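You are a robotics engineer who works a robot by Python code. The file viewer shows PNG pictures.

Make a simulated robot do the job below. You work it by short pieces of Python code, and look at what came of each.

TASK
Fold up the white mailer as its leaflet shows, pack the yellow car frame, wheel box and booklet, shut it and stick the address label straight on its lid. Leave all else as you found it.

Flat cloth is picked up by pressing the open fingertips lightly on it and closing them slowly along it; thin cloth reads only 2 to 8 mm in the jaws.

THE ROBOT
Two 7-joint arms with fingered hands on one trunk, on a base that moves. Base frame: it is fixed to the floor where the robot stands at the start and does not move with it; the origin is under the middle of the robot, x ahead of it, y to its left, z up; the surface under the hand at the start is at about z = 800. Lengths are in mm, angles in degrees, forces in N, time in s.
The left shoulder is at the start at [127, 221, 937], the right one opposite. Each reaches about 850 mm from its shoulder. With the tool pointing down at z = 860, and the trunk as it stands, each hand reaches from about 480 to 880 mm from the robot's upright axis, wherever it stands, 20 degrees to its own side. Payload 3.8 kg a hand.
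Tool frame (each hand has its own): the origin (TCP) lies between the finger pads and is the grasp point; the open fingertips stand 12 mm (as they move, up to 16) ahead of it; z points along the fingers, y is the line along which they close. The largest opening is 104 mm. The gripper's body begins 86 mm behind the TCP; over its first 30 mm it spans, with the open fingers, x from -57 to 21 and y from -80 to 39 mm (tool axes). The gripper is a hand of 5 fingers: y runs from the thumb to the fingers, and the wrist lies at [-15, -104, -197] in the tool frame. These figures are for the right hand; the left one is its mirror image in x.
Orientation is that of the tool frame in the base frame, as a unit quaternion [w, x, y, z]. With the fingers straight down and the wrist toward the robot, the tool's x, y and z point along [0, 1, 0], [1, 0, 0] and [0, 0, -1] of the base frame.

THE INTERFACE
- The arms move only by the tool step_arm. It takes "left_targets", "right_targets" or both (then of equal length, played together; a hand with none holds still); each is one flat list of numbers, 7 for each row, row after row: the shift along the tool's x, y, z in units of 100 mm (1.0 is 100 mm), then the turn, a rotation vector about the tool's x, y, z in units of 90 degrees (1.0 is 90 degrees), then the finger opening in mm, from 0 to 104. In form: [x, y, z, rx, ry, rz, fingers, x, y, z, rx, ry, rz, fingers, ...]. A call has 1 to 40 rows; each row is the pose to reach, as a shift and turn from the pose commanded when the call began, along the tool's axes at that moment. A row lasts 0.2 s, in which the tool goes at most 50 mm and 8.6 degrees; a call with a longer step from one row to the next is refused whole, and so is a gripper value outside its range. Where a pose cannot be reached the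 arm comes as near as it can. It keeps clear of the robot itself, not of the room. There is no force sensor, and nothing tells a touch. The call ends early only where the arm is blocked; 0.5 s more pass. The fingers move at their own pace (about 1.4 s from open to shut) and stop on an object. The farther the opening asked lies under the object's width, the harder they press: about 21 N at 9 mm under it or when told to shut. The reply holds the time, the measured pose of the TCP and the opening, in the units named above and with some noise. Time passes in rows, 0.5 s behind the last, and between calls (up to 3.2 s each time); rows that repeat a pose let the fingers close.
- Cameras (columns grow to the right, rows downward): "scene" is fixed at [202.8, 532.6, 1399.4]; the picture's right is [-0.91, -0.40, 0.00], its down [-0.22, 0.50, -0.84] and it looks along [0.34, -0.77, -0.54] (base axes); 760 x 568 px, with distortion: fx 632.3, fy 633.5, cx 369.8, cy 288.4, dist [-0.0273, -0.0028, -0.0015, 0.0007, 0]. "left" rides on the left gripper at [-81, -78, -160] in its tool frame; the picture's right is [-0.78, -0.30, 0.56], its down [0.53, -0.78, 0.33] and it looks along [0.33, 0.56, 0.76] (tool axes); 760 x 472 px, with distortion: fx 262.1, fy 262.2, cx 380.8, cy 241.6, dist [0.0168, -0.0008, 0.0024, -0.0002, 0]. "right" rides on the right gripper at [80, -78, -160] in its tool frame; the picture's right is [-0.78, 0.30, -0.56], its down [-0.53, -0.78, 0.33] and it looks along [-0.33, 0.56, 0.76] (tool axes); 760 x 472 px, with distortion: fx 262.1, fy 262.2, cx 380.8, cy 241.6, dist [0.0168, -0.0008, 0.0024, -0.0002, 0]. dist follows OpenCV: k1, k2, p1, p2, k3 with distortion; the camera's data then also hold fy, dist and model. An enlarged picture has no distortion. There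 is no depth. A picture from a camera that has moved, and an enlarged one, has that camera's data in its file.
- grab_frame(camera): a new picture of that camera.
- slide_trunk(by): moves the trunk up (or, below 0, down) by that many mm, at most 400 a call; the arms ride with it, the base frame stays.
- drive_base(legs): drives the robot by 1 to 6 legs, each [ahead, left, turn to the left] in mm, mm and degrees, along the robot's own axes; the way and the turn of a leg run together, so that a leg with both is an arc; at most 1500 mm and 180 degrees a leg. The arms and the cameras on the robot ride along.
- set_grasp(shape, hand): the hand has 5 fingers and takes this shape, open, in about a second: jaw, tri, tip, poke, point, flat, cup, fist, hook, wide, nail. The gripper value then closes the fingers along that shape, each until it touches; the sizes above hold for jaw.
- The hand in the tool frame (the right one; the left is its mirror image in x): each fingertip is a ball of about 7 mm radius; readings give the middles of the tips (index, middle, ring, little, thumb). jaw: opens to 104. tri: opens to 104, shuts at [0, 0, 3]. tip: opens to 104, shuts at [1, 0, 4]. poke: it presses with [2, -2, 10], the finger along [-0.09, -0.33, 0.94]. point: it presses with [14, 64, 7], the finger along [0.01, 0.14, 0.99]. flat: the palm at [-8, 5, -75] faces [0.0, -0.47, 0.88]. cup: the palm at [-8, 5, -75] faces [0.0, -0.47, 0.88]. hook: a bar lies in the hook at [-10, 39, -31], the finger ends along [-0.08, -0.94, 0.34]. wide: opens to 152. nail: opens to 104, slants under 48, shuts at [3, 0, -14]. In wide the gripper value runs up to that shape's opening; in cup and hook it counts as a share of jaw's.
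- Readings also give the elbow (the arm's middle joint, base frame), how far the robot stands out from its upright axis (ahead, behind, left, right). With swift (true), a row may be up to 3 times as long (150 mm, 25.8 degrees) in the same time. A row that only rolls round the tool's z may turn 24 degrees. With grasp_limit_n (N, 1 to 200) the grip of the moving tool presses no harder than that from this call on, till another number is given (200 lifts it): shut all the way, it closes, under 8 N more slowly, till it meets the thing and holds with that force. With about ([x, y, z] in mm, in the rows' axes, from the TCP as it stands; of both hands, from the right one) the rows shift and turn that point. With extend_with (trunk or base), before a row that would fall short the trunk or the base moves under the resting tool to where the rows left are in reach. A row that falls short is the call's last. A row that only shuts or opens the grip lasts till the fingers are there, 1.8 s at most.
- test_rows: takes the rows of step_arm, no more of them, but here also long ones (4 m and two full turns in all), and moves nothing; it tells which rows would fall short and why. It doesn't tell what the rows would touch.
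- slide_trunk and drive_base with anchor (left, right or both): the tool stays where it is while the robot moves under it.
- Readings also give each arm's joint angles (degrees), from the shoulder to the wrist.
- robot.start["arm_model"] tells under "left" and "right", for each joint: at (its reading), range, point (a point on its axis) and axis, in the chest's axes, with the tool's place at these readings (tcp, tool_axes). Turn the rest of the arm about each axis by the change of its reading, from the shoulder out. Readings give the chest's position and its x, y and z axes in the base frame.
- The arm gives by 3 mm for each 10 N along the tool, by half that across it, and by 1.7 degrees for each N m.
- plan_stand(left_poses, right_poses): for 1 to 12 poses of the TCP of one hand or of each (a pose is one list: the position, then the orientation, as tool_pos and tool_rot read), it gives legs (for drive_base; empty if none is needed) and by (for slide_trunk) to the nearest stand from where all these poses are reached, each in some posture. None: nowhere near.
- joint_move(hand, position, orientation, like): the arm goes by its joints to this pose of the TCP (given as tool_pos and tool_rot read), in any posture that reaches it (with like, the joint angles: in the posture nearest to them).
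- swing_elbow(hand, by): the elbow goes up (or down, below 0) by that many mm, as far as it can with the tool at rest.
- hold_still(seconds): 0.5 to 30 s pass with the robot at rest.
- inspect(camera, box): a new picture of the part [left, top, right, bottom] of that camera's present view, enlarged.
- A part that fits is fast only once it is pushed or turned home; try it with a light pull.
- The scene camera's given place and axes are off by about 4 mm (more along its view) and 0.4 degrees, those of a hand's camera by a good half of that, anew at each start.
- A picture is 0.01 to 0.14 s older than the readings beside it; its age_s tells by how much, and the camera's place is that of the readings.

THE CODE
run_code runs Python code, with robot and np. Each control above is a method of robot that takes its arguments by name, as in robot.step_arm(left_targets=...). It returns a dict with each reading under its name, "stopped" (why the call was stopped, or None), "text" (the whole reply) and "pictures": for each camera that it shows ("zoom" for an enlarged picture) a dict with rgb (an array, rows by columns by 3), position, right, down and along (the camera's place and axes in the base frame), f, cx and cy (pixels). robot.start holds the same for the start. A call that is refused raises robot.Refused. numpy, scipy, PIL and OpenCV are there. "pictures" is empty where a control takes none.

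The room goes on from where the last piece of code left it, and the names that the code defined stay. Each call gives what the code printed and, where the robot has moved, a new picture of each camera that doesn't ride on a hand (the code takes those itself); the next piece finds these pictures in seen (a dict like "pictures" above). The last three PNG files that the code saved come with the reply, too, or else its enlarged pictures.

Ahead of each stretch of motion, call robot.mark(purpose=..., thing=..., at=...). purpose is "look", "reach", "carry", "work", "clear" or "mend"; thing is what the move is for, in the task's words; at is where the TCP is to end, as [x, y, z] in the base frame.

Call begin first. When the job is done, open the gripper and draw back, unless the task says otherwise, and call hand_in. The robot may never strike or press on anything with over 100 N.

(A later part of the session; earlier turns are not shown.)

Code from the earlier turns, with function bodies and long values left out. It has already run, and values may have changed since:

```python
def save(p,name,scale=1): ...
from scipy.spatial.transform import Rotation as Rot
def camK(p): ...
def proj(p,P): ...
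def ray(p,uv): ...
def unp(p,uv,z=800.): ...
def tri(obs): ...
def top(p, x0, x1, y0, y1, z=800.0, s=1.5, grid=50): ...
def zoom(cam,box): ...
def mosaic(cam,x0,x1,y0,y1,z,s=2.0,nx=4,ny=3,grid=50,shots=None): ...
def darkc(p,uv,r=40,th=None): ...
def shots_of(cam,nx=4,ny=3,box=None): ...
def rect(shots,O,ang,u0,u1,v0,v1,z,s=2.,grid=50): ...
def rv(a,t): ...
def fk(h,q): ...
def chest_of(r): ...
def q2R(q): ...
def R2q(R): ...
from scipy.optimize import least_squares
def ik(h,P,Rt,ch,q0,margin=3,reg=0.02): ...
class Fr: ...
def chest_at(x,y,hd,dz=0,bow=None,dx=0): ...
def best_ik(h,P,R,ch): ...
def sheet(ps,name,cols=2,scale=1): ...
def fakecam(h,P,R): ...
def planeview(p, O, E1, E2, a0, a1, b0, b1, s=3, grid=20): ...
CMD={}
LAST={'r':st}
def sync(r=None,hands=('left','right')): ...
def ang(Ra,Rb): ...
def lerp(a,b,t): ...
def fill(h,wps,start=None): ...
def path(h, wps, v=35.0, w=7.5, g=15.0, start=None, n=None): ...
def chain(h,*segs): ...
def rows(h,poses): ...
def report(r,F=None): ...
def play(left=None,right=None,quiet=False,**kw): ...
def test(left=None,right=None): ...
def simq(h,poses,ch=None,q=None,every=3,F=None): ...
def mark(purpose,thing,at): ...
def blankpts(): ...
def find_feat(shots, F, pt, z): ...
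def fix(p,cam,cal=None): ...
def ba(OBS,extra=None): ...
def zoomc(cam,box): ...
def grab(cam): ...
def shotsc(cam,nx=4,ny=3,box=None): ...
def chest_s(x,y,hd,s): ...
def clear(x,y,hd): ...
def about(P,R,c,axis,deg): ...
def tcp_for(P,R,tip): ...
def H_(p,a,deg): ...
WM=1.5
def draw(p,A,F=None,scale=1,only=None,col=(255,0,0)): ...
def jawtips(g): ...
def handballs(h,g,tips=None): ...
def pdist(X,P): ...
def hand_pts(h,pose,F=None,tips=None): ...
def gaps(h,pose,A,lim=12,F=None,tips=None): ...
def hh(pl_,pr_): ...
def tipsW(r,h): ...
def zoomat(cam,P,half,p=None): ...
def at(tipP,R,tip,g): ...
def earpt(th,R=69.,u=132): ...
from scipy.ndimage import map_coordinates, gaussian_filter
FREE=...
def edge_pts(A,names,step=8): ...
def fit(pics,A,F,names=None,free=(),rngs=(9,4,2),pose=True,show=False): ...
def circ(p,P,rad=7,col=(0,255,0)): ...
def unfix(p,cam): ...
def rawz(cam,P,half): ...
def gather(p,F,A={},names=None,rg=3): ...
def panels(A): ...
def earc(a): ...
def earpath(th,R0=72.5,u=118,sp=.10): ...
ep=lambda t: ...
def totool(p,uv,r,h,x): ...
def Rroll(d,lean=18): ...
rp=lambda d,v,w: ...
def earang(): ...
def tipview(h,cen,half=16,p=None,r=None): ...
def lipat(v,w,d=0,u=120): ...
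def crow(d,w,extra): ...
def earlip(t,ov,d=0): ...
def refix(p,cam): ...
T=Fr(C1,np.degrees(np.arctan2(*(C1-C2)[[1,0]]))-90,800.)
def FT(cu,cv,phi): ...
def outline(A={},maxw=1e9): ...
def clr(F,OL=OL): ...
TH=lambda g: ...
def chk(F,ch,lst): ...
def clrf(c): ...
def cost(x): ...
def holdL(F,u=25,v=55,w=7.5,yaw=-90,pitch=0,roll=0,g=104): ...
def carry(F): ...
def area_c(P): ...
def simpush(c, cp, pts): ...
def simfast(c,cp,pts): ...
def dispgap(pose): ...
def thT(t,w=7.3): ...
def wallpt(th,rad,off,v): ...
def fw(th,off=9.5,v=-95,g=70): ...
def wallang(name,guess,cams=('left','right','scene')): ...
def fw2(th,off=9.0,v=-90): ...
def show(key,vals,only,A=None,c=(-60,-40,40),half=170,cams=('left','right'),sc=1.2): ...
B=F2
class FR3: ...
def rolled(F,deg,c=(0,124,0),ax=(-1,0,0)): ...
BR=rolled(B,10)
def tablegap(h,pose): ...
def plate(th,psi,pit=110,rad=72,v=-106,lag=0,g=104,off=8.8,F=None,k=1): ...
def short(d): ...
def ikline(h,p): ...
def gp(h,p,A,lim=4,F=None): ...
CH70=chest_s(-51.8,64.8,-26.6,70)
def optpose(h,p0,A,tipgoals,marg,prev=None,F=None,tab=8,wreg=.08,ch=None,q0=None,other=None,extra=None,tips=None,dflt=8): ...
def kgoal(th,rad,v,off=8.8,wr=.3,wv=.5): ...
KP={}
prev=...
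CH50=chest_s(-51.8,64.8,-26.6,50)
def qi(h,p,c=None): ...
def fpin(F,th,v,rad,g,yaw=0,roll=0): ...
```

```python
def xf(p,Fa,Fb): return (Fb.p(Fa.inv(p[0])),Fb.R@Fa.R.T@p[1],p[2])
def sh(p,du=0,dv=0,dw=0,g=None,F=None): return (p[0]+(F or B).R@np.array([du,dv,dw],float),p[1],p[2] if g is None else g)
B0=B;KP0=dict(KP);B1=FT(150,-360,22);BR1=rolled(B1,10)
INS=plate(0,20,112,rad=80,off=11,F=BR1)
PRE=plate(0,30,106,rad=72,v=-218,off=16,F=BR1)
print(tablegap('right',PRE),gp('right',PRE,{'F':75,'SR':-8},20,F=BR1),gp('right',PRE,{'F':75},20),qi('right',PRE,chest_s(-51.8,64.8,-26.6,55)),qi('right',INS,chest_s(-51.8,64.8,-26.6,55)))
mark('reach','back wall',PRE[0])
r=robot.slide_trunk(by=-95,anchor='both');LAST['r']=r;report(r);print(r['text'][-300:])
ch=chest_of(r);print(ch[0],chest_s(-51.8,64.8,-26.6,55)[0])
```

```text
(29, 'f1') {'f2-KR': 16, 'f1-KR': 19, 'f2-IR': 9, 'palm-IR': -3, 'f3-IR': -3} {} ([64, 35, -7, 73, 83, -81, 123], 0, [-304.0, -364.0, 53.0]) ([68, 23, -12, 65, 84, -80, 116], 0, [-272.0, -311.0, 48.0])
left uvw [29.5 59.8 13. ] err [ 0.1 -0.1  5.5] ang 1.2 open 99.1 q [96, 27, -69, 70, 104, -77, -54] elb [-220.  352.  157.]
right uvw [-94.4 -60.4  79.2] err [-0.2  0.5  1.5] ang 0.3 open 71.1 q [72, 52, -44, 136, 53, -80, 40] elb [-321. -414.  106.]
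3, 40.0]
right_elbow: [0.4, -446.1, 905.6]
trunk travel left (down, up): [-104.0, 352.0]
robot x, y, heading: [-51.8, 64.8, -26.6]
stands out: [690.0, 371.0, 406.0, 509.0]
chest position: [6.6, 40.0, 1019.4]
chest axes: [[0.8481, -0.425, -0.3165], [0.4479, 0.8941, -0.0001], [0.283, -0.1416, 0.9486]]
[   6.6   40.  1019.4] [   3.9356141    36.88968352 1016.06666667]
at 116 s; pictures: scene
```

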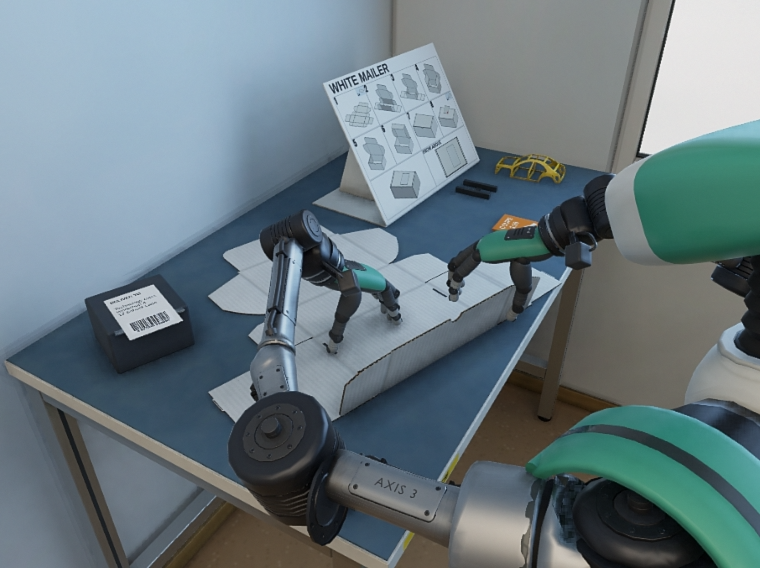

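```python
CH50=chest_of(LAST['r'])
for psi,rad in((10,80),(14,84),(18,88)):
  for nm,p in(('PRE',plate(0,psi,106,rad=rad,v=-218,off=16,F=BR1)),('MID',plate(0,psi,108,rad=rad,v=-165,off=15,F=BR1)),('INS',plate(0,psi,112,rad=rad,off=11,F=BR1))):
    print(psi,nm,tablegap('right',p),[gp('right',p,{'F':75,'SR':s},12,F=BR1) for s in(0,-10)],qi('right',p))
```

```text
10 PRE (30, 'f1') [{}, {}] ([99, 21, 14, 13, 48, -101, 86], 0, [-223.0, -308.0, 193.0])
10 MID (20, 'f1') [{'f2-KR': 8, 'f1-KR': 6, 'f0-KR': 11, 'f3-KR': 11}, {'f2-KR': 8, 'f1-KR': 6, 'f0-KR': 11, 'f3-KR': 11}] ([85, 14, 13, 36, 56, -103, 96], 0, [-225.0, -278.0, 124.0])
10 INS (11, 'f1') [{'f2-K': 4, 'f1-K': 2, 'f0-K': 5, 'f3-K': 9, 'f1-D': 5, 'f0-D': 2, 'f2-KR': 6, 'f1-KR': 6, 'palm-KR': -6, 'f0-KR': 7, 'f3-KR': 6, 'f1-WR': 8, 'f0-WR': 3}, {'f2-K': 4, 'f1-K': 2, 'f0-K': 5, 'f3-K': 9, 'f1-D': 5, 'f0-D': 2, 'f2-KR': 6, 'f1-KR': 6, 'palm-KR': -6, 'f0-KR': 7, 'f3-KR': 6, 'f1-WR': 8, 'f0-WR': 3}] ([79, 9, 13, 44, 59, -99, 100], 0, [-229.0, -250.0, 92.0])
14 PRE (30, 'f1') [{}, {}] ([87, 19, 14, 34, 55, -103, 96], 0, [-229.0, -300.0, 136.0])
14 MID (20, 'f1') [{'f2-KR': 8, 'f1-KR': 6, 'f3-KR': 11}, {'f2-KR': 8, 'f1-KR': 6, 'f3-KR': 11}] ([80, 14, 13, 45, 58, -101, 101], 0, [-233.0, -275.0, 99.0])
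14 INS (11, 'f1') [{'f2-K': 4, 'f1-K': 2, 'f0-K': 7, 'f3-K': 9, 'f1-D': 3, 'f0-D': 2, 'f2-KR': 6, 'f1-KR': 6, 'palm-KR': -8, 'f0-KR': 7, 'f3-KR': 6, 'f1-WR': 6, 'f0-WR': 3}, {'f2-K': 4, 'f1-K': 2, 'f0-K': 7, 'f3-K': 9, 'f1-D': 3, 'f0-D': 2, 'f2-KR': 6, 'f1-KR': 6, 'palm-KR': -8, 'f0-KR': 7, 'f3-KR': 6, 'f1-WR': 6, 'f0-WR': 3}] ([75, 8, 13, 52, 60, -97, 104], 0, [-238.0, -247.0, 72.0])
18 PRE (29, 'f1') [{}, {}] ([82, 18, 14, 44, 57, -101, 101], 0, [-236.0, -297.0, 109.0])
18 MID (20, 'f1') [{'f2-KR': 8, 'f1-KR': 7, 'f3-KR': 11}, {'f2-KR': 8, 'f1-KR': 7, 'f3-KR': 11}] ([76, 13, 13, 52, 58, -99, 106], 0, [-241.0, -272.0, 80.0])
18 INS (11, 'f1') [{'f2-K': 4, 'f1-K': 2, 'f0-K': 9, 'f3-K': 9, 'f1-D': 2, 'f0-D': 2, 'f2-KR': 6, 'f1-KR': 6, 'palm-KR': -11, 'f0-KR': 7, 'f3-KR': 6, 'f1-WR': 5, 'f0-WR': 2, 'palm-SR': 10}, {'f2-K': 4, 'f1-K': 2, 'f0-K': 9, 'f3-K': 9, 'f1-D': 2, 'f0-D': 2, 'f2-KR': 6, 'f1-KR': 6, 'palm-KR': -11, 'f0-KR': 7, 'f3-KR': 6, 'f1-WR': 5, 'f0-WR': 2, 'palm-SR': 11}] ([71, 22, -11, 58, 84, -82, 112], 0, [-260.0, -301.0, 64.0])
at 116 s; pictures: none, as the robot has not moved
```

```python
PRE=plate(0,14,106,rad=84,v=-218,off=16,F=BR1);MID=plate(0,14,109,rad=84,v=-165,off=15,F=BR1);INS=plate(0,12,113,rad=84,off=11,F=BR1)
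WAIT=sh(PRE,dw=35)
c=CMD['right']
w1=sh(c,du=0,dv=-25,dw=55)
m=lerp(w1,WAIT,.55);w2=(B.p(30,-215,175),m[1],104.)
pr_=path('right',[w1,w2,WAIT],v=35,w=8.3)
PIN=fpin(B,75.5,-30,54,42,yaw=-6,roll=-12)
PINu=(PIN[0]-PIN[1][:,2]*55,PIN[1],42.)
c=CMD['left'];l1=sh(c,dw=25);l2=(B.p(-20,40,115),lerp(c,PINu,.45)[1],75.);l3=sh(PINu,du=8,dv=10,dw=8)
pl_=chain('left',([l1,l2,l3,PINu],dict(v=25,w=8)),([PIN],dict(v=16)))
pl_=[c]*max(0,len(pr_)-len(pl_))+pl_
print(len(pl_),len(pr_))
for i in range(0,len(pr_),2): print(i,B.inv(pr_[i][0]).round(),tablegap('right',pr_[i]),gp('right',pr_[i],{'F':75.5},15),'| L',gp('left',pl_[i],{'F':75.5},12),hh(pl_[i],pr_[i]))
test(left=pl_,right=pr_);simq('right',pr_);simq('left',pl_);
```

```text
20 20
0 [-94. -75. 110.] (91, 'th') {} | L {'f2-base': -3, 'f1-base': -7, 'f0-base': -6, 'th-base': -6, 'th-SL': -3} (96, np.str_('palm'), np.str_('f0'))
2 [ -79. -102.  138.] (122, 'th') {} | L {'f2-base': -3, 'f1-base': -7, 'f0-base': -6, 'th-base': -6, 'th-SL': -3} (115, np.str_('palm'), np.str_('f0'))
4 [ -54. -128.  147.] (129, 'f2') {} | L {} (115, np.str_('f1'), np.str_('f0'))
6 [ -29. -154.  155.] (125, 'f2') {} | L {} (129, np.str_('f1'), np.str_('f0'))
8 [  -4. -179.  163.] (120, 'f2') {} | L {} (167, np.str_('f1'), np.str_('f0'))
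10 [  20. -205.  172.] (116, 'f2') {} | L {} (181, np.str_('f0'), np.str_('th'))
12 [  47. -218.  170.] (104, 'f2') {} | L {'th-F': 8} (193, np.str_('f0'), np.str_('th'))
14 [  75. -224.  161.] (89, 'f3') {} | L {} (215, np.str_('f0'), np.str_('th'))
16 [ 102. -229.  152.] (78, 'f3') {} | L {} (241, np.str_('f0'), np.str_('th'))
18 [ 130. -234.  143.] (70, 'f1') {} | L {} (248, np.str_('f0'), np.str_('f3'))
every row is in reach
left fingertips at the last pose, as now bent (base frame): [[418.0, -238.0, 867.0], [428.0, -224.0, 863.0], [437.0, -210.0, 864.0], [442.0, -191.0, 879.0], [324.0, -171.0, 837.0]]
right fingertips at the last pose, as now bent (base frame): [[506.0, -490.0, 899.0], [493.0, -479.0, 898.0], [479.0, -471.0, 897.0], [459.0, -470.0, 896.0], [491.0, -492.0, 983.0]]
0 [75, 53, -40, 134, 60, -83, 38] 0.0 0.0 [-322. -418.  122.]
3 [78, 53, -33, 122, 73, -87, 42] 0.0 0.0 [-320. -421.  133.]
6 [80, 51, -31, 105, 81, -91, 50] 0.0 0.0 [-312. -415.  135.]
9 [83, 48, -29, 88, 87, -96, 60] 0.0 0.0 [-298. -405.  141.]
12 [86, 44, -29, 70, 90, -98, 71] 0.0 0.0 [-281. -389.  148.]
15 [88, 38, -28, 55, 92, -98, 84] 0.0 0.0 [-263. -368.  150.]
18 [91, 33, -27, 39, 94, -95, 97] 0.0 0.0 [-247. -347.  157.]
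19 [92, 32, -27, 34, 95, -94, 102] 0.0 0.0 [-242. -339.  162.]
0 [96, 26, -69, 68, 104, -78, -55] 0.0 0.0 [-219.  347.  158.]
3 [98, 26, -69, 68, 104, -80, -54] 0.0 0.0 [-217.  346.  169.]
6 [99, 37, -67, 91, 96, -67, -20] 0.0 0.0 [-241.  398.  177.]
9 [101, 43, -68, 109, 79, -63, 19] 0.0 0.0 [-257.  423.  190.]
12 [102, 41, -70, 124, 55, -73, 60] 0.0 0.0 [-251.  414.  188.]
15 [102, 30, -74, 130, 43, -93, 88] 0.0 0.0 [-224.  367.  187.]
18 [99, 30, -79, 128, 36, -89, 89] 0.0 0.0 [-224.  363.  169.]
19 [98, 29, -80, 127, 34, -88, 90] 0.0 0.0 [-224.  362.  163.]
at 116 s; pictures: scene
```

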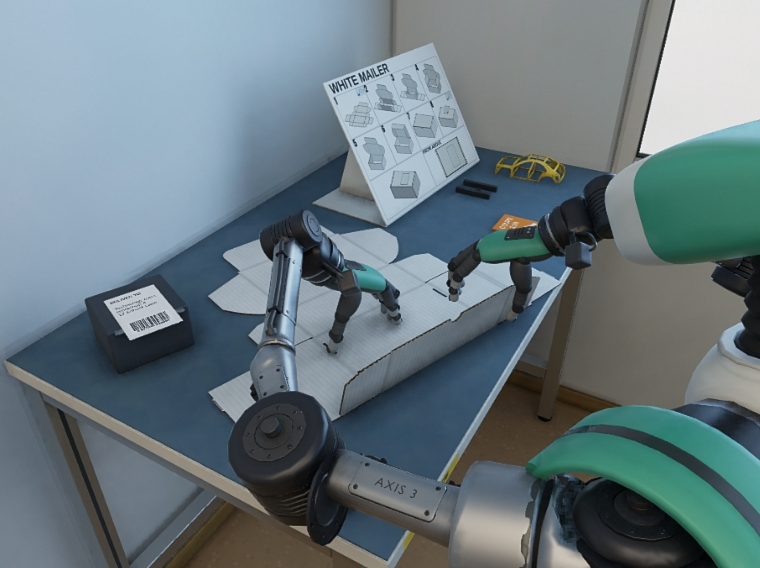

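```python
c=CMD['left'];l1=sh(c,dw=25);l2=(B.p(-20,40,124),lerp(c,PINu,.45)[1],70.);l3=sh(PINu,du=8,dv=10,dw=16)
pl_=chain('left',([l1,l2,l3,PINu],dict(v=25,w=8)),([PIN],dict(v=16)))
pl_=[c]*max(0,len(pr_)-len(pl_))+pl_
print([gp('left',p,{'F':75.5},14) for p in pl_[8:]])
mark('reach','front wall (left hand) and back wall (right hand)',PIN[0])
r=play(left=pl_,right=pr_)
AA={'F':75.5}
ps=[grab('left'),grab('right')]
sheet([draw(p,AA) for p in ps],'h.png',2,1.2)
```

```text
[{}, {}, {}, {}, {}, {}, {}, {}, {}, {}, {}, {}]
left uvw [-93.1 -30.   53.1] err [-0.3  0.  -0.8] ang 0.3 open 42.5 q [103, 30, -84, 128, 36, -86, 93] elb [-222.  364.  181.]
right uvw [ 142.8 -237.8  141.5] err [-0.9 -0.9  2.7] ang 0.5 open 101.2 q [91, 32, -25, 37, 94, -94, 103] elb [-243. -344.  155.]
at 121 s; pictures: scene, h.png
```

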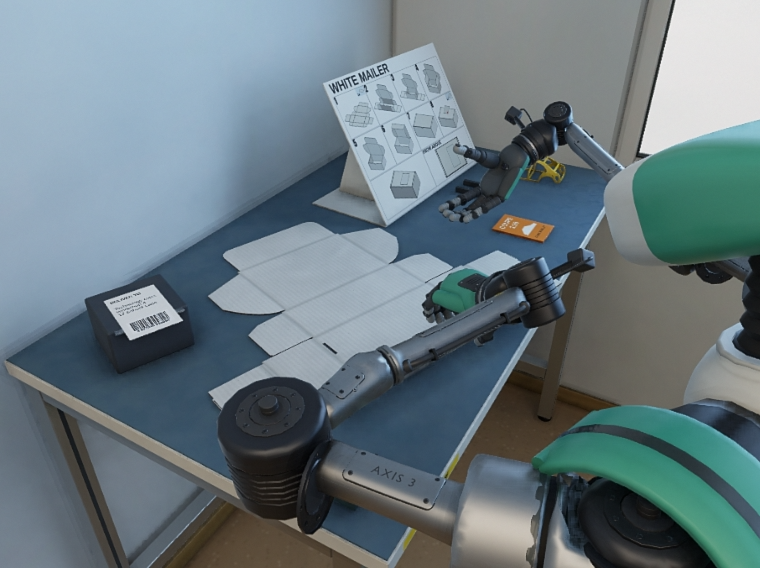

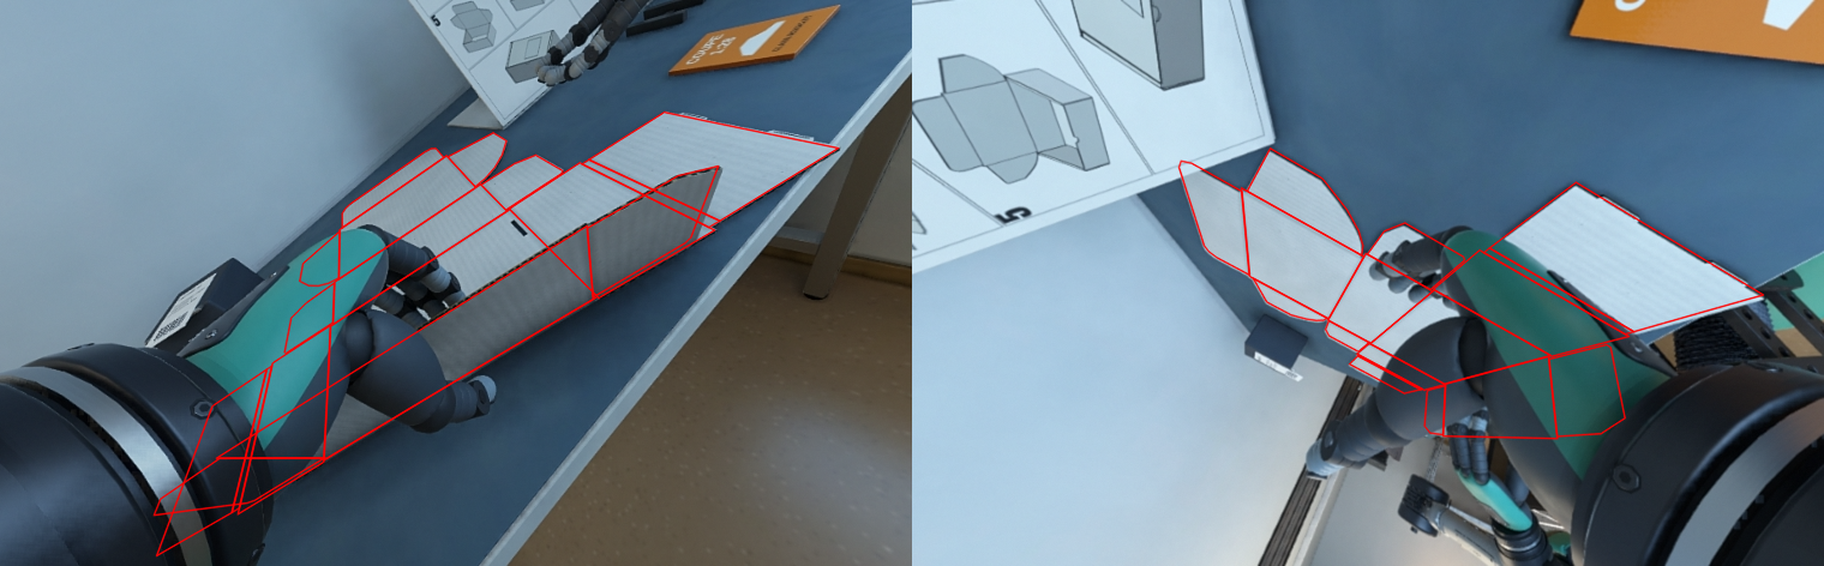

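```python
PINc=(PIN[0],PIN[1],0.)
mark('work','front wall: pinch it and tip the blank to free the back wall',xf(PINc,B,BR1)[0])
r=play(left=[PINc],quiet=True)
print(B.inv(tipsW(r,'left')).round(1),r['left_opening'])
r=play(left=path('left',[xf(PINc,B,BR1)],n=6))
print(BR1.inv(tipsW(r,'left')).round(1))
ps=[grab('left'),grab('right'),zoomat('scene',B.p(120,-60,20),300)]
sheet([draw(p,AA,BR1) for p in ps],'h.png',2,1.2)
```

```text
[[-86.5 -35.6  51.3]
 [-87.6 -21.6  48.2]
 [-85.1  -3.2  48. ]
 [-85.8  14.1  57.2]
 [-98.9 -29.5  48.6]] 0.3
left uvw [-112.2  -18.8   79.5] err [-1.9 -0.6 -0.3] ang 0.3 open 0.3 q [100, 39, -79, 136, 37, -79, 96] elb [-243.  408.  175.]
right uvw [ 142.8 -237.5  141.5] err [-0.8 -0.6  2.7] ang 0.4 open 101.2 q [91, 32, -25, 37, 94, -94, 103] elb [-243. -345.  156.]
[[ -88.6  -37.3   52.2]
 [ -88.6  -20.8   48.7]
 [ -89.3   -4.5   48.5]
 [ -87.3   13.6   57.6]
 [-100.8  -30.7   50.4]]
at 126 s; pictures: scene, h.png
```

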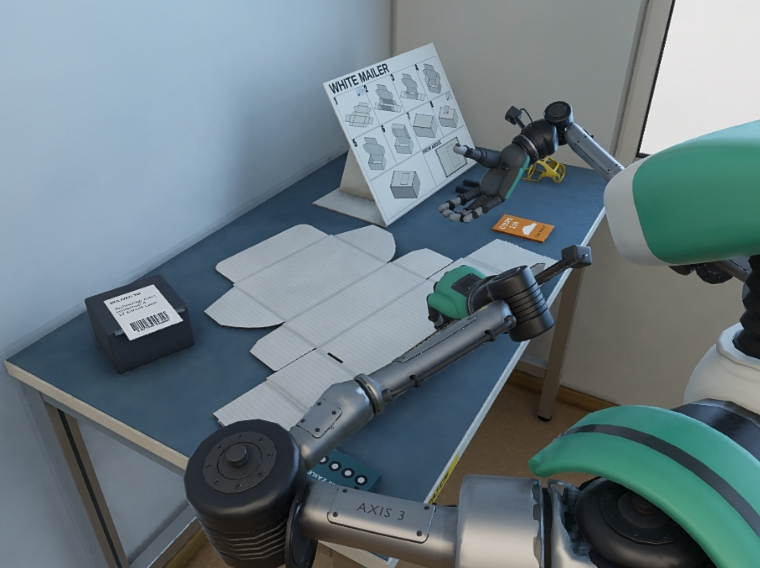

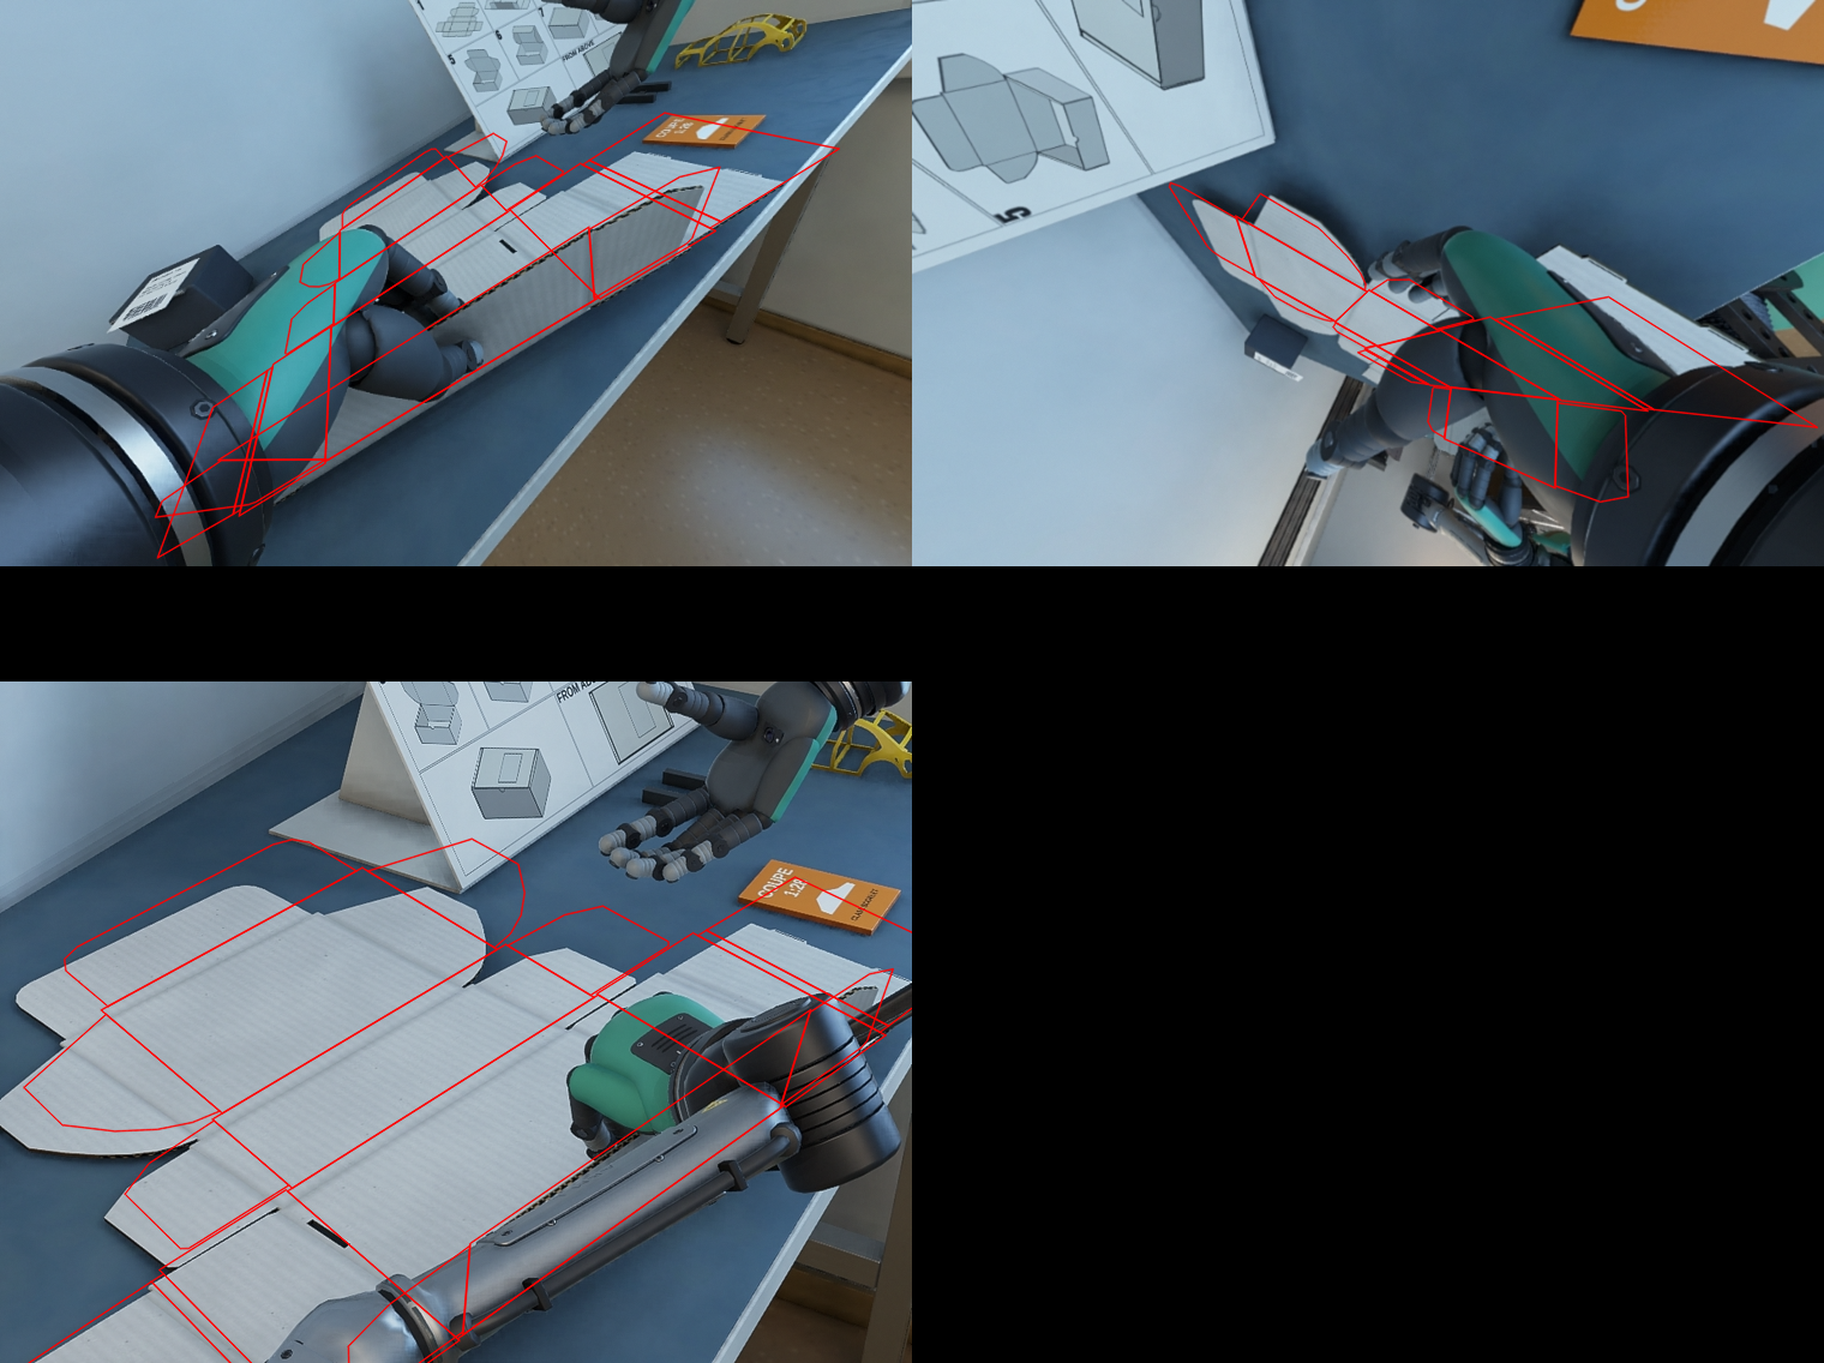

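```python
print(FREE)
def hmats(A):
    g=lambda k:A.get(k,0.);M={'base':np.eye(4)}
    M['F']=H_((-79,0,WM),(0,1,0),g('F'));M['K']=H_((79,0,WM),(0,1,0),-g('K'));M['D']=M['K']@H_((167,0,WM),(0,1,0),-g('D'));M['T']=M['D']@H_((322,0,WM),(0,1,0),-g('T'))
    for s,n in((1,'L'),(-1,'R')):
        M['F'+n]=M['F']@H_((0,s*120.5,WM),(1,0,0),s*g('F'+n));M['K'+n]=M['K']@H_((0,s*120.5,WM),(1,0,0),s*g('K'+n));M['W'+n]=M['D']@H_((0,s*113,WM),(1,0,0),s*g('W'+n))
        M['S'+n]=H_((0,s*124,WM),(1,0,0),s*g('S'+n));M['P'+n]=M['S'+n]@H_((0,s*212,WM),(1,0,0),s*g('P'+n));M['I'+n]=M['P'+n]@H_((0,s*220,WM),(1,0,0),s*g('I'+n))
    return M
def bp(A,n,u,v,dw=0): return (hmats(A)[n]@[u,v,WM+dw,1])[:3]*1.004
def fitpts(obs,A,F,free,dof=(0,1,2,3,4,5),prior=.05):
    # obs: (pic,panel,u,v,(px,py))
    def st(x):
        d=np.zeros(6);d[list(dof)]=x[:len(dof)]
        return FR3(F.O+F.R@d[:3],F.R@Rot.from_rotvec(np.radians(d[3:])).as_matrix()),{**A,**{k:A.get(k,0)+a for k,a in zip(free,x[len(dof):])}}
    def f(x):
        F2,A2=st(x);return np.r_[np.concatenate([(proj(p,F2.p(bp(A2,n,u,v)))-uv)*np.linalg.norm(F.O-p['position'])/p['f'] for p,n,u,v,uv in obs]),prior*x]
    s=least_squares(f,np.zeros(len(dof)+len(free)),loss='soft_l1');F2,A2=st(s.x)
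    print('res',np.linalg.norm(s.fun[:2*len(obs)].reshape(-1,2),axis=1).round(1),{k:round(A2[k],1) for k in free})
    return F2,A2
def desc(F,Fb=None):
    Fb=Fb or B;print('origin',Fb.inv(F.O).round(1),'rot(u,v,w)',np.degrees(Rot.from_matrix(Fb.R.T@F.R).as_rotvec()).round(1))
S=lambda x,y:np.array([x,y-681.6])/1.2
Lc=lambda x,y:np.array([x,y])/1.2
Rc=lambda x,y:np.array([x-912,y])/1.2
pl,pr,pz=ps
obs=[(pz,'D',322,-113,S(319,913)),(pz,'WR',288,-191,S(427,887)),(pz,'WR',235,-191,S(477,907)),(pz,'K',167,-117,S(466,988)),(pz,'KR',149.5,-194.5,S(566,949)),(pz,'KR',84,-194.5,S(634,978)),(pz,'IR',73.5,-304,S(752,924)),(pz,'D',322,110,S(66,1043)),(pz,'WL',235,191,S(27,1149)),(pz,'KL',149.5,194.5,S(104,1220)),(pz,'K',167,117,S(197,1141)),(pz,'base',41,116.7,S(327,1233)),
(pl,'IR',73.5,-304,Lc(636,152)),(pl,'KR',149.5,-194.5,Lc(516,183)),(pl,'FR',-149.5,-194.5,Lc(703,187)),(pl,'base',41,-116.7,Lc(507,247)),(pl,'WR',288,-191,Lc(472,161)),
(pr,'IR',73.5,-304,Rc(1559,245)),(pr,'WR',288,-191,Rc(1271,195)),(pr,'D',322,-113,Rc(1246,224))]
BX,AX=fitpts(obs,{'F':75.5},BR1,['F','K','D','SR','WR','KR']);desc(BX)
for n,u,v in(('base',-79,-124),('base',79,-124),('base',79,124),('base',-79,124),('K',160,-120),('KR',150,-194),('WR',235,-191),('T',403,-87),('T',403,87),('IR',73,-304)): print(n,u,v,B.inv(BX.p(bp(AX,n,u,v))).round())
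sheet([draw(p,AX,BX) for p in ps],'h.png',2,1.2)
```

```text
{'F': [1], 'FL': [1, 2, 3], 'FR': [1, 2, 3], 'KL': [1, 2, 3], 'KR': [1, 2, 3], 'IL': [1, 2, 3], 'IR': [1, 2, 3], 'WL': [1, 2, 3, 4, 5], 'WR': [1, 2, 3, 4, 5], 'T': [0, 1, 2, 3, 4, 5, 6]}
res [1.3 0.7 2.2 2.  0.4 2.3 0.5 3.4 2.2 1.4 3.3 0.7 2.2 2.6 0.  0.4 3.  0.6
 0.2 5.2] {'F': np.float64(74.2), 'K': np.float64(-0.7), 'D': np.float64(2.8), 'SR': np.float64(-0.2), 'WR': np.float64(0.5), 'KR': np.float64(0.9)}
origin [-26.2  13.2  21.3] rot(u,v,w) [-3.7  2.5  3. ]
base -79 -124 [ -98. -115.   34.]
base 79 -124 [  60. -107.   27.]
base 79 124 [ 46. 141.  11.]
base -79 124 [-112.  133.   18.]
K 160 -120 [141. -99.  22.]
KR 150 -194 [ 135. -173.   29.]
WR 235 -191 [ 220. -165.   26.]
T 403 -87 [382. -52.  17.]
T 403 87 [373. 122.   6.]
IR 73 -304 [  64. -287.   38.]
at 126 s; pictures: h.png
```

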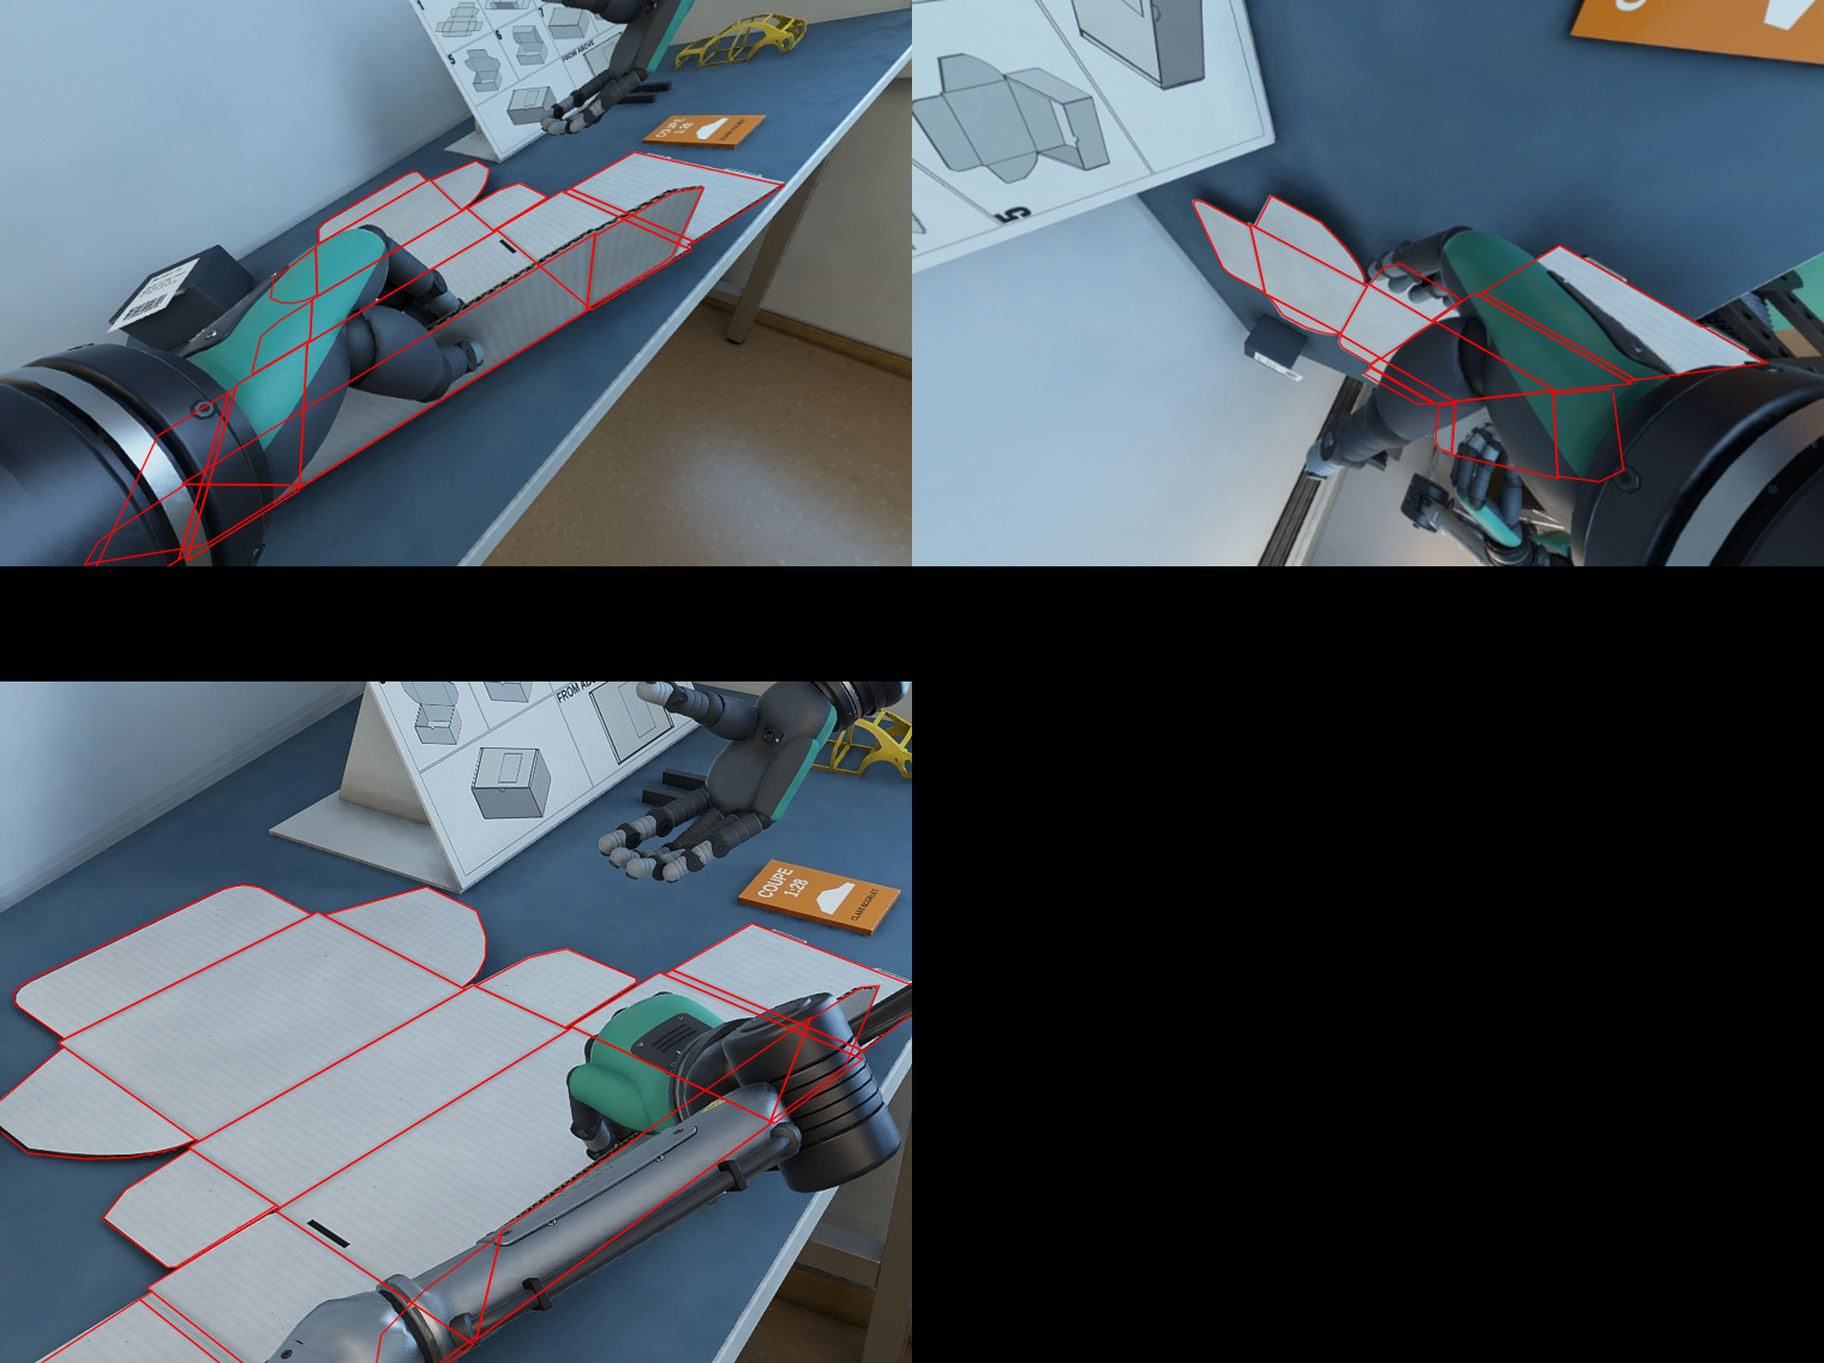

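```python
c=CMD['left'];Rz=rv([0,0,1],np.radians(-5.5))
tgt=(c[0]+B.R@np.array([7,-2,29.]),Rz@c[1],0.)
mark('work','front wall: lift it a little more',tgt[0])
r=play(left=path('left',[tgt],n=4))
def edge_pts2(A,names,step=8): return edge_pts(A,names,step)
def fit6(pics,A,F,names,free=(),dof=(0,1,2,3,4,5),rngs=(9,4,2),thr=30):
    G=[gaussian_filter(p['rgb'].astype(float)[...,0],0.7) for p in pics];x=np.zeros(len(dof)+len(free))
    def st_(x):
        d=np.zeros(6);d[list(dof)]=x[:len(dof)]
        return FR3(F.O+F.R@d[:3],F.R@Rot.from_rotvec(np.radians(d[3:])).as_matrix()),{**A,**{k:A.get(k,0)+a for k,a in zip(free,x[len(dof):])}}
    for rg in rngs:
        F2,A2=st_(x);E=edge_pts(A2,names);grp=[]
        for p,g in zip(pics,G):
            P=F2.p(E[:,:3]);uv=proj(p,P);tt=proj(p,P+E[:,3:6]@F2.R.T)-uv;oo=proj(p,P+E[:,6:9]@F2.R.T)-uv
            n=np.c_[tt[:,1],-tt[:,0]];n/=np.linalg.norm(n,axis=1)[:,None]+1e-9;sc=(n*oo).sum(1);n*=np.sign(sc)[:,None]
            ppm=p['f']/np.linalg.norm(P-p['position'],axis=1);h,w=g.shape;l=[]
            ok=(uv[:,0]>5)&(uv[:,0]<w-5)&(uv[:,1]>5)&(uv[:,1]<h-5)
            for i in np.nonzero(ok)[0]:
                R_=max(2.5,rg*ppm[i]);s_=np.arange(-R_-2,R_+2,.25);Q=uv[i]+s_[:,None]*n[i];v=map_coordinates(g,[Q[:,1],Q[:,0]],order=1,mode='nearest')
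                d=v[:-8]-v[8:];j=d.argmax()
                if d[j]>thr and 0<j<len(d)-1 and v[j]>95: l.append(np.r_[i,Q[j+4],n[i],ppm[i]])
            if l: grp.append((p,np.array(l)))
        def f(x):
            F2,A2=st_(x);P=F2.p(edge_pts(A2,names)[:,:3])
            return np.concatenate([((proj(p,P[l[:,0].astype(int)])-l[:,1:3])*l[:,3:5]).sum(1)/l[:,5] for p,l in grp]+[x*.02])
        s=least_squares(f,x,loss='cauchy',f_scale=max(.7,rg/4));x=s.x
    F2,A2=st_(x);print('fit6 n',[len(l) for p,l in grp],'med %.2f'%np.median(np.abs(s.fun)),x.round(1),{k:round(float(A2[k]),1) for k in free})
    return F2,A2
a=BX.p(73,304,0);b=BX.p(403,87,0);ax=(b-a)/np.linalg.norm(b-a)
M=rv(ax,np.radians(-4.2));G_=FR3(a+M@(BX.O-a),M@BX.R)
if G_.O[2]<BX.O[2]: M=M.T;G_=FR3(a+M@(BX.O-a),M@BX.R)
pp=BX.inv(c[0]);G_=FR3(G_.O,Rz@G_.R);G_=FR3(G_.O+tgt[0]-G_.p(pp),G_.R)
ps=[grab('left'),grab('right'),zoomat('scene',B.p(120,-20,20),360)]
BX2,AX2=fit6(ps,{'F':74.5,'D':2},G_,['FR','KL','KR','IL','IR','WL','WR','T'],['D'],rngs=(16,9,4,2));desc(BX2)
for n,u,v in(('base',-79,-124),('base',79,-124),('base',79,124),('IL',-74,304),('K',160,-120),('KR',150,-194),('WR',235,-191),('T',403,-87),('T',403,87),('IR',73,-304)): print(n,u,v,B.inv(BX2.p(bp(AX2,n,u,v))).round())
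sheet([draw(p,AX2,BX2) for p in ps],'h.png',2,1.2)
```

```text
left uvw [-103.1  -20.9  108. ] err [ 0.2 -0.8 -0.8] ang 0.3 open 0.3 q [103, 41, -76, 133, 45, -74, 89] elb [-246.  413.  191.]
right uvw [ 142.8 -237.5  141.3] err [-0.8 -0.6  2.5] ang 0.4 open 101.2 q [91, 32, -26, 37, 94, -94, 103] elb [-243. -345.  156.]
fit6 n [38, 117, 51] med 0.86 [-10.4  -9.    8.3   1.3   0.8   6.4  -0.9] {'D': 1.1}
origin [-29.1  -8.   55.5] rot(u,v,w) [-5.4  6.2  3.8]
base -79 -124 [ -99. -136.   77.]
base 79 -124 [  59. -127.   59.]
base 79 124 [ 41. 121.  37.]
IL -74 304 [-125.  291.   38.]
K 160 -120 [ 139. -118.   50.]
KR 150 -194 [ 134. -192.   58.]
WR 235 -191 [ 219. -184.   50.]
T 403 -87 [379. -69.  25.]
T 403 87 [367. 104.   9.]
IR 73 -304 [  66. -307.   76.]
at 127 s; pictures: scene, h.png
```

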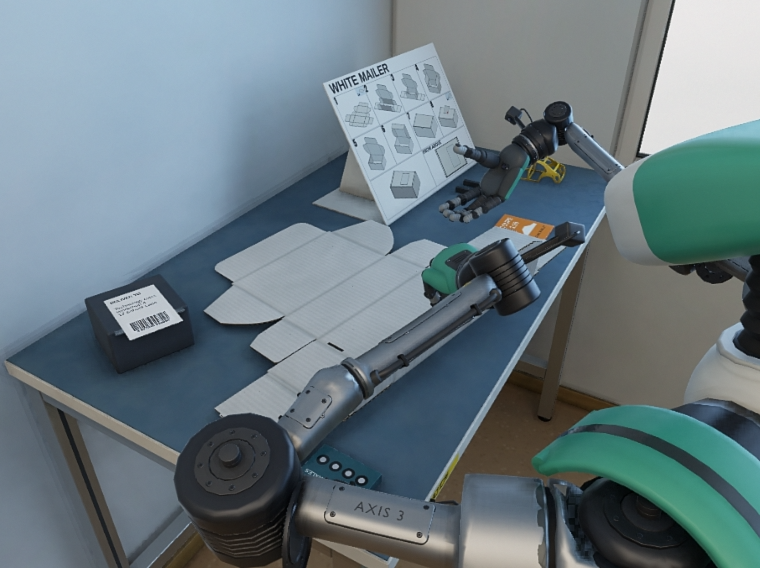

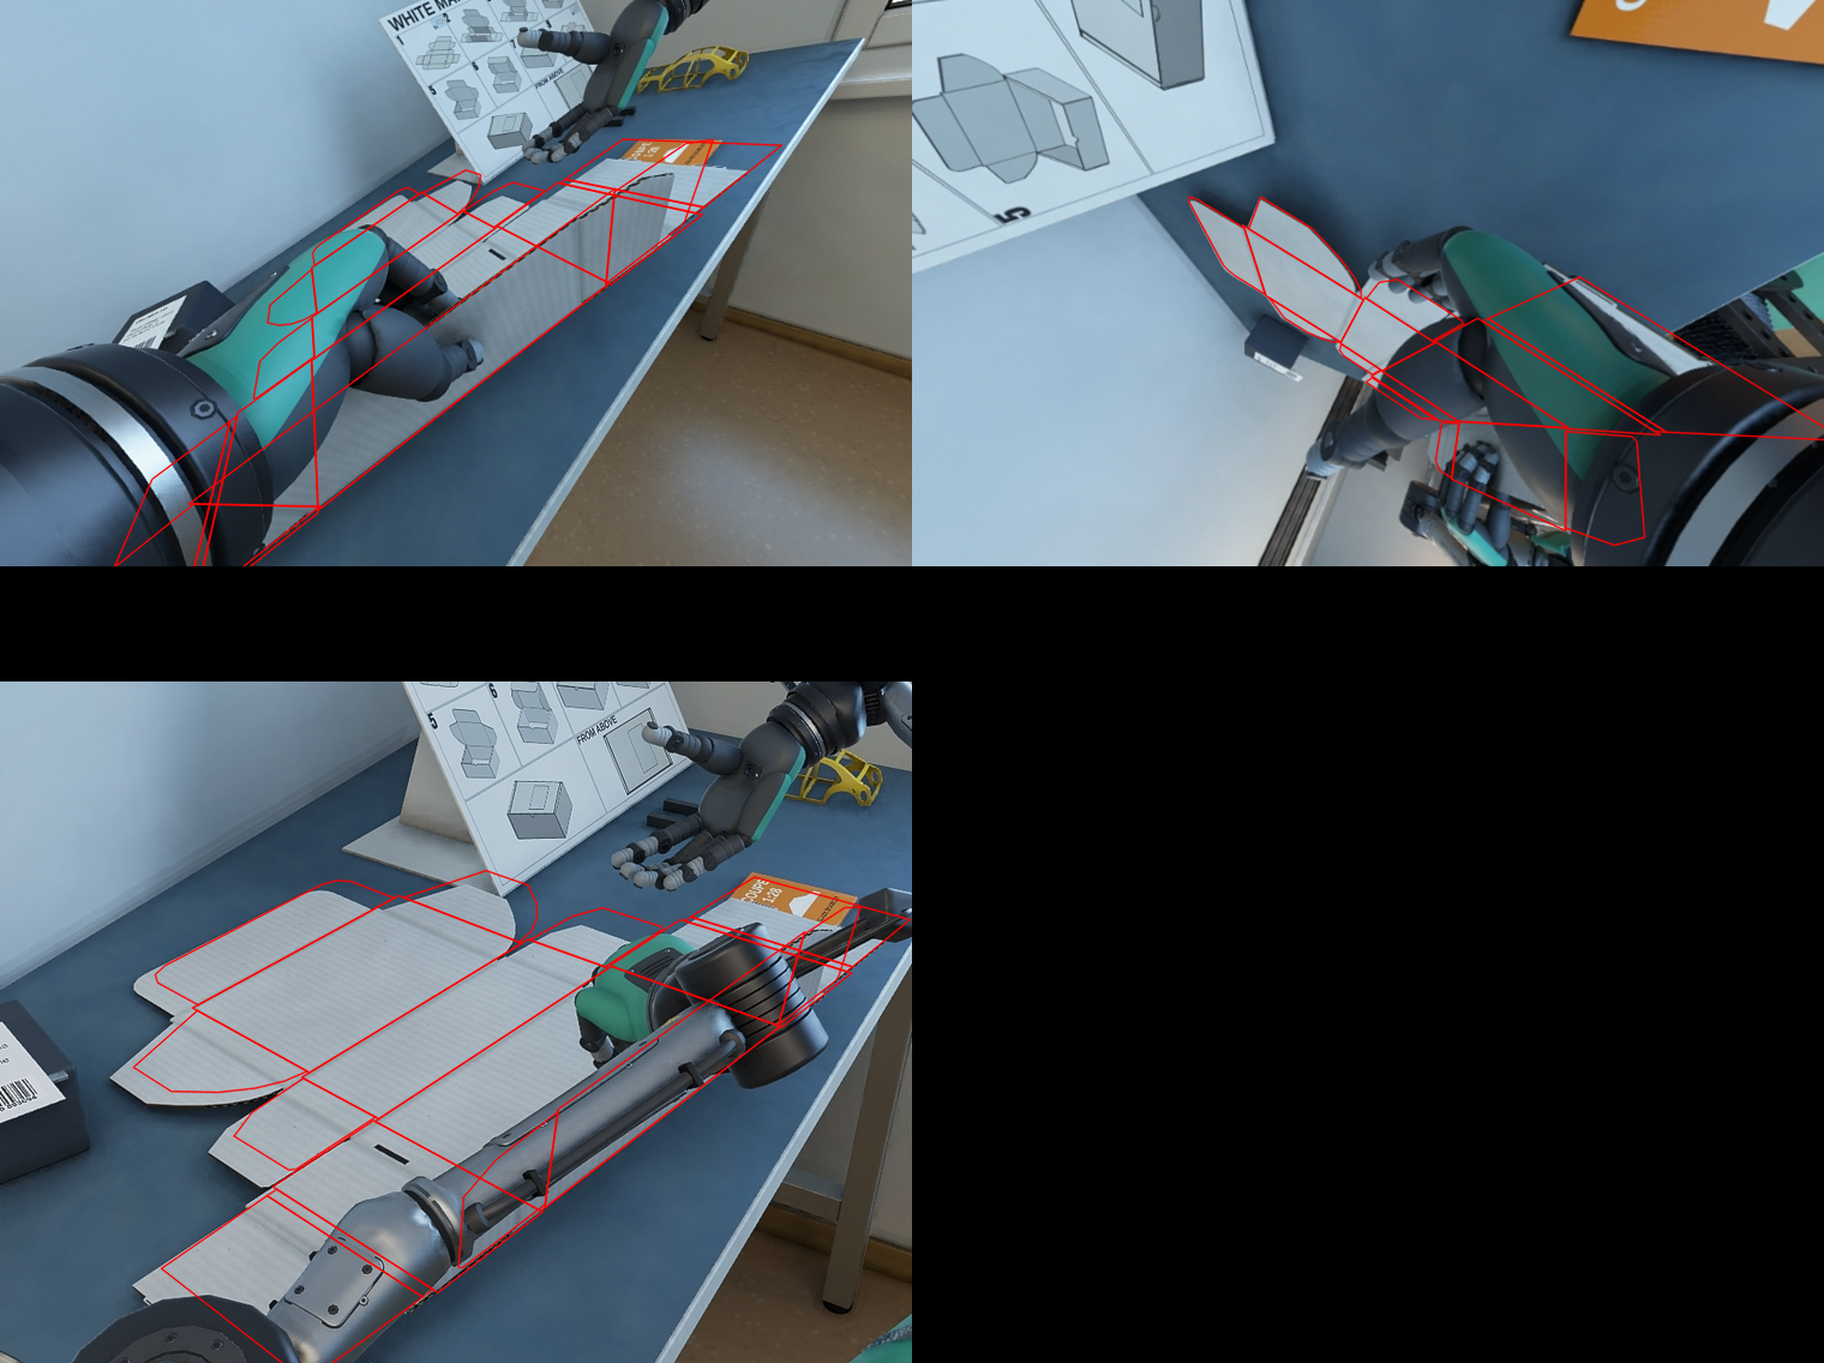

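```python
pl,pr,pz=ps
obs=[(pz,'D',322,-113,S(379,908)),(pz,'WR',288,-191,S(461,884)),(pz,'WR',235,-191,S(505,900)),(pz,'K',167,-117,S(501,960)),(pz,'KR',149.5,-194.5,S(581,925)),(pz,'IR',73.5,-304,S(724,899)),(pz,'D',322,110,S(172,1019)),(pz,'WL',288,191,S(110,1077)),(pz,'WL',235,191,S(143,1102)),(pz,'KL',149.5,194.5,S(209,1150)),(pz,'base',41,116.7,S(392,1155)),(pz,'IL',73.5,304,S(133,1284)),
(pl,'IR',73.5,-304,Lc(609,158)),(pl,'KR',149.5,-194.5,Lc(503,195)),(pl,'FR',-149.5,-194.5,Lc(674,174)),(pl,'base',41,-116.7,Lc(497,255)),(pl,'WR',288,-191,Lc(457,180)),
(pr,'WR',288,-191,Rc(1262,199)),(pr,'D',322,-113,Rc(1243,229))]
BX2,AX2=fitpts(obs,{'F':74.5,'D':2},G_,['F','K','D','SR']);desc(BX2)
BX2,AX2=fit6(ps,AX2,BX2,['FR','KL','KR','IL','IR','WL','WR','T'],['D','K'],rngs=(4,2));desc(BX2)
for n,u,v in(('base',-79,-124),('base',79,-124),('base',79,124),('IL',-74,304),('IL',74,304),('K',160,-120),('KR',150,-194),('WR',235,-191),('T',403,-87),('T',403,87),('IR',73,-304)): print(n,u,v,B.inv(BX2.p(bp(AX2,n,u,v))).round())
sheet([draw(p,AX2,BX2) for p in ps],'h.png',2,1.2)
```

```text
res [1.2 3.2 1.3 2.5 0.6 6.2 2.1 1.8 1.8 0.6 2.1 0.4 2.7 2.1 0.1 0.4 1.  1.6
 3. ] {'F': np.float64(76.7), 'K': np.float64(0.7), 'D': np.float64(1.1), 'SR': np.float64(-0.1)}
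origin [-24.2   9.2  43.7] rot(u,v,w) [-4.3  5.7  4.2]
fit6 n [93, 146, 158] med 0.71 [ 2.3  0.6 -1.1 -0.4  1.1 -0.3  0.1  1. ] {'D': 1.2, 'K': 1.7}
origin [-22.    9.8  42.3] rot(u,v,w) [-4.7  6.8  3.8]
base -79 -124 [ -92. -119.   63.]
base 79 -124 [  66. -109.   44.]
base 79 124 [ 48. 139.  24.]
IL -74 304 [-117.  309.   29.]
IL 74 304 [ 30. 318.  11.]
K 160 -120 [ 146. -100.   36.]
KR 150 -194 [ 141. -174.   43.]
WR 235 -191 [ 226. -166.   36.]
T 403 -87 [387. -51.  16.]
T 403 87 [374. 123.   3.]
IR 73 -304 [  73. -289.   59.]
at 127 s; pictures: h.png
```

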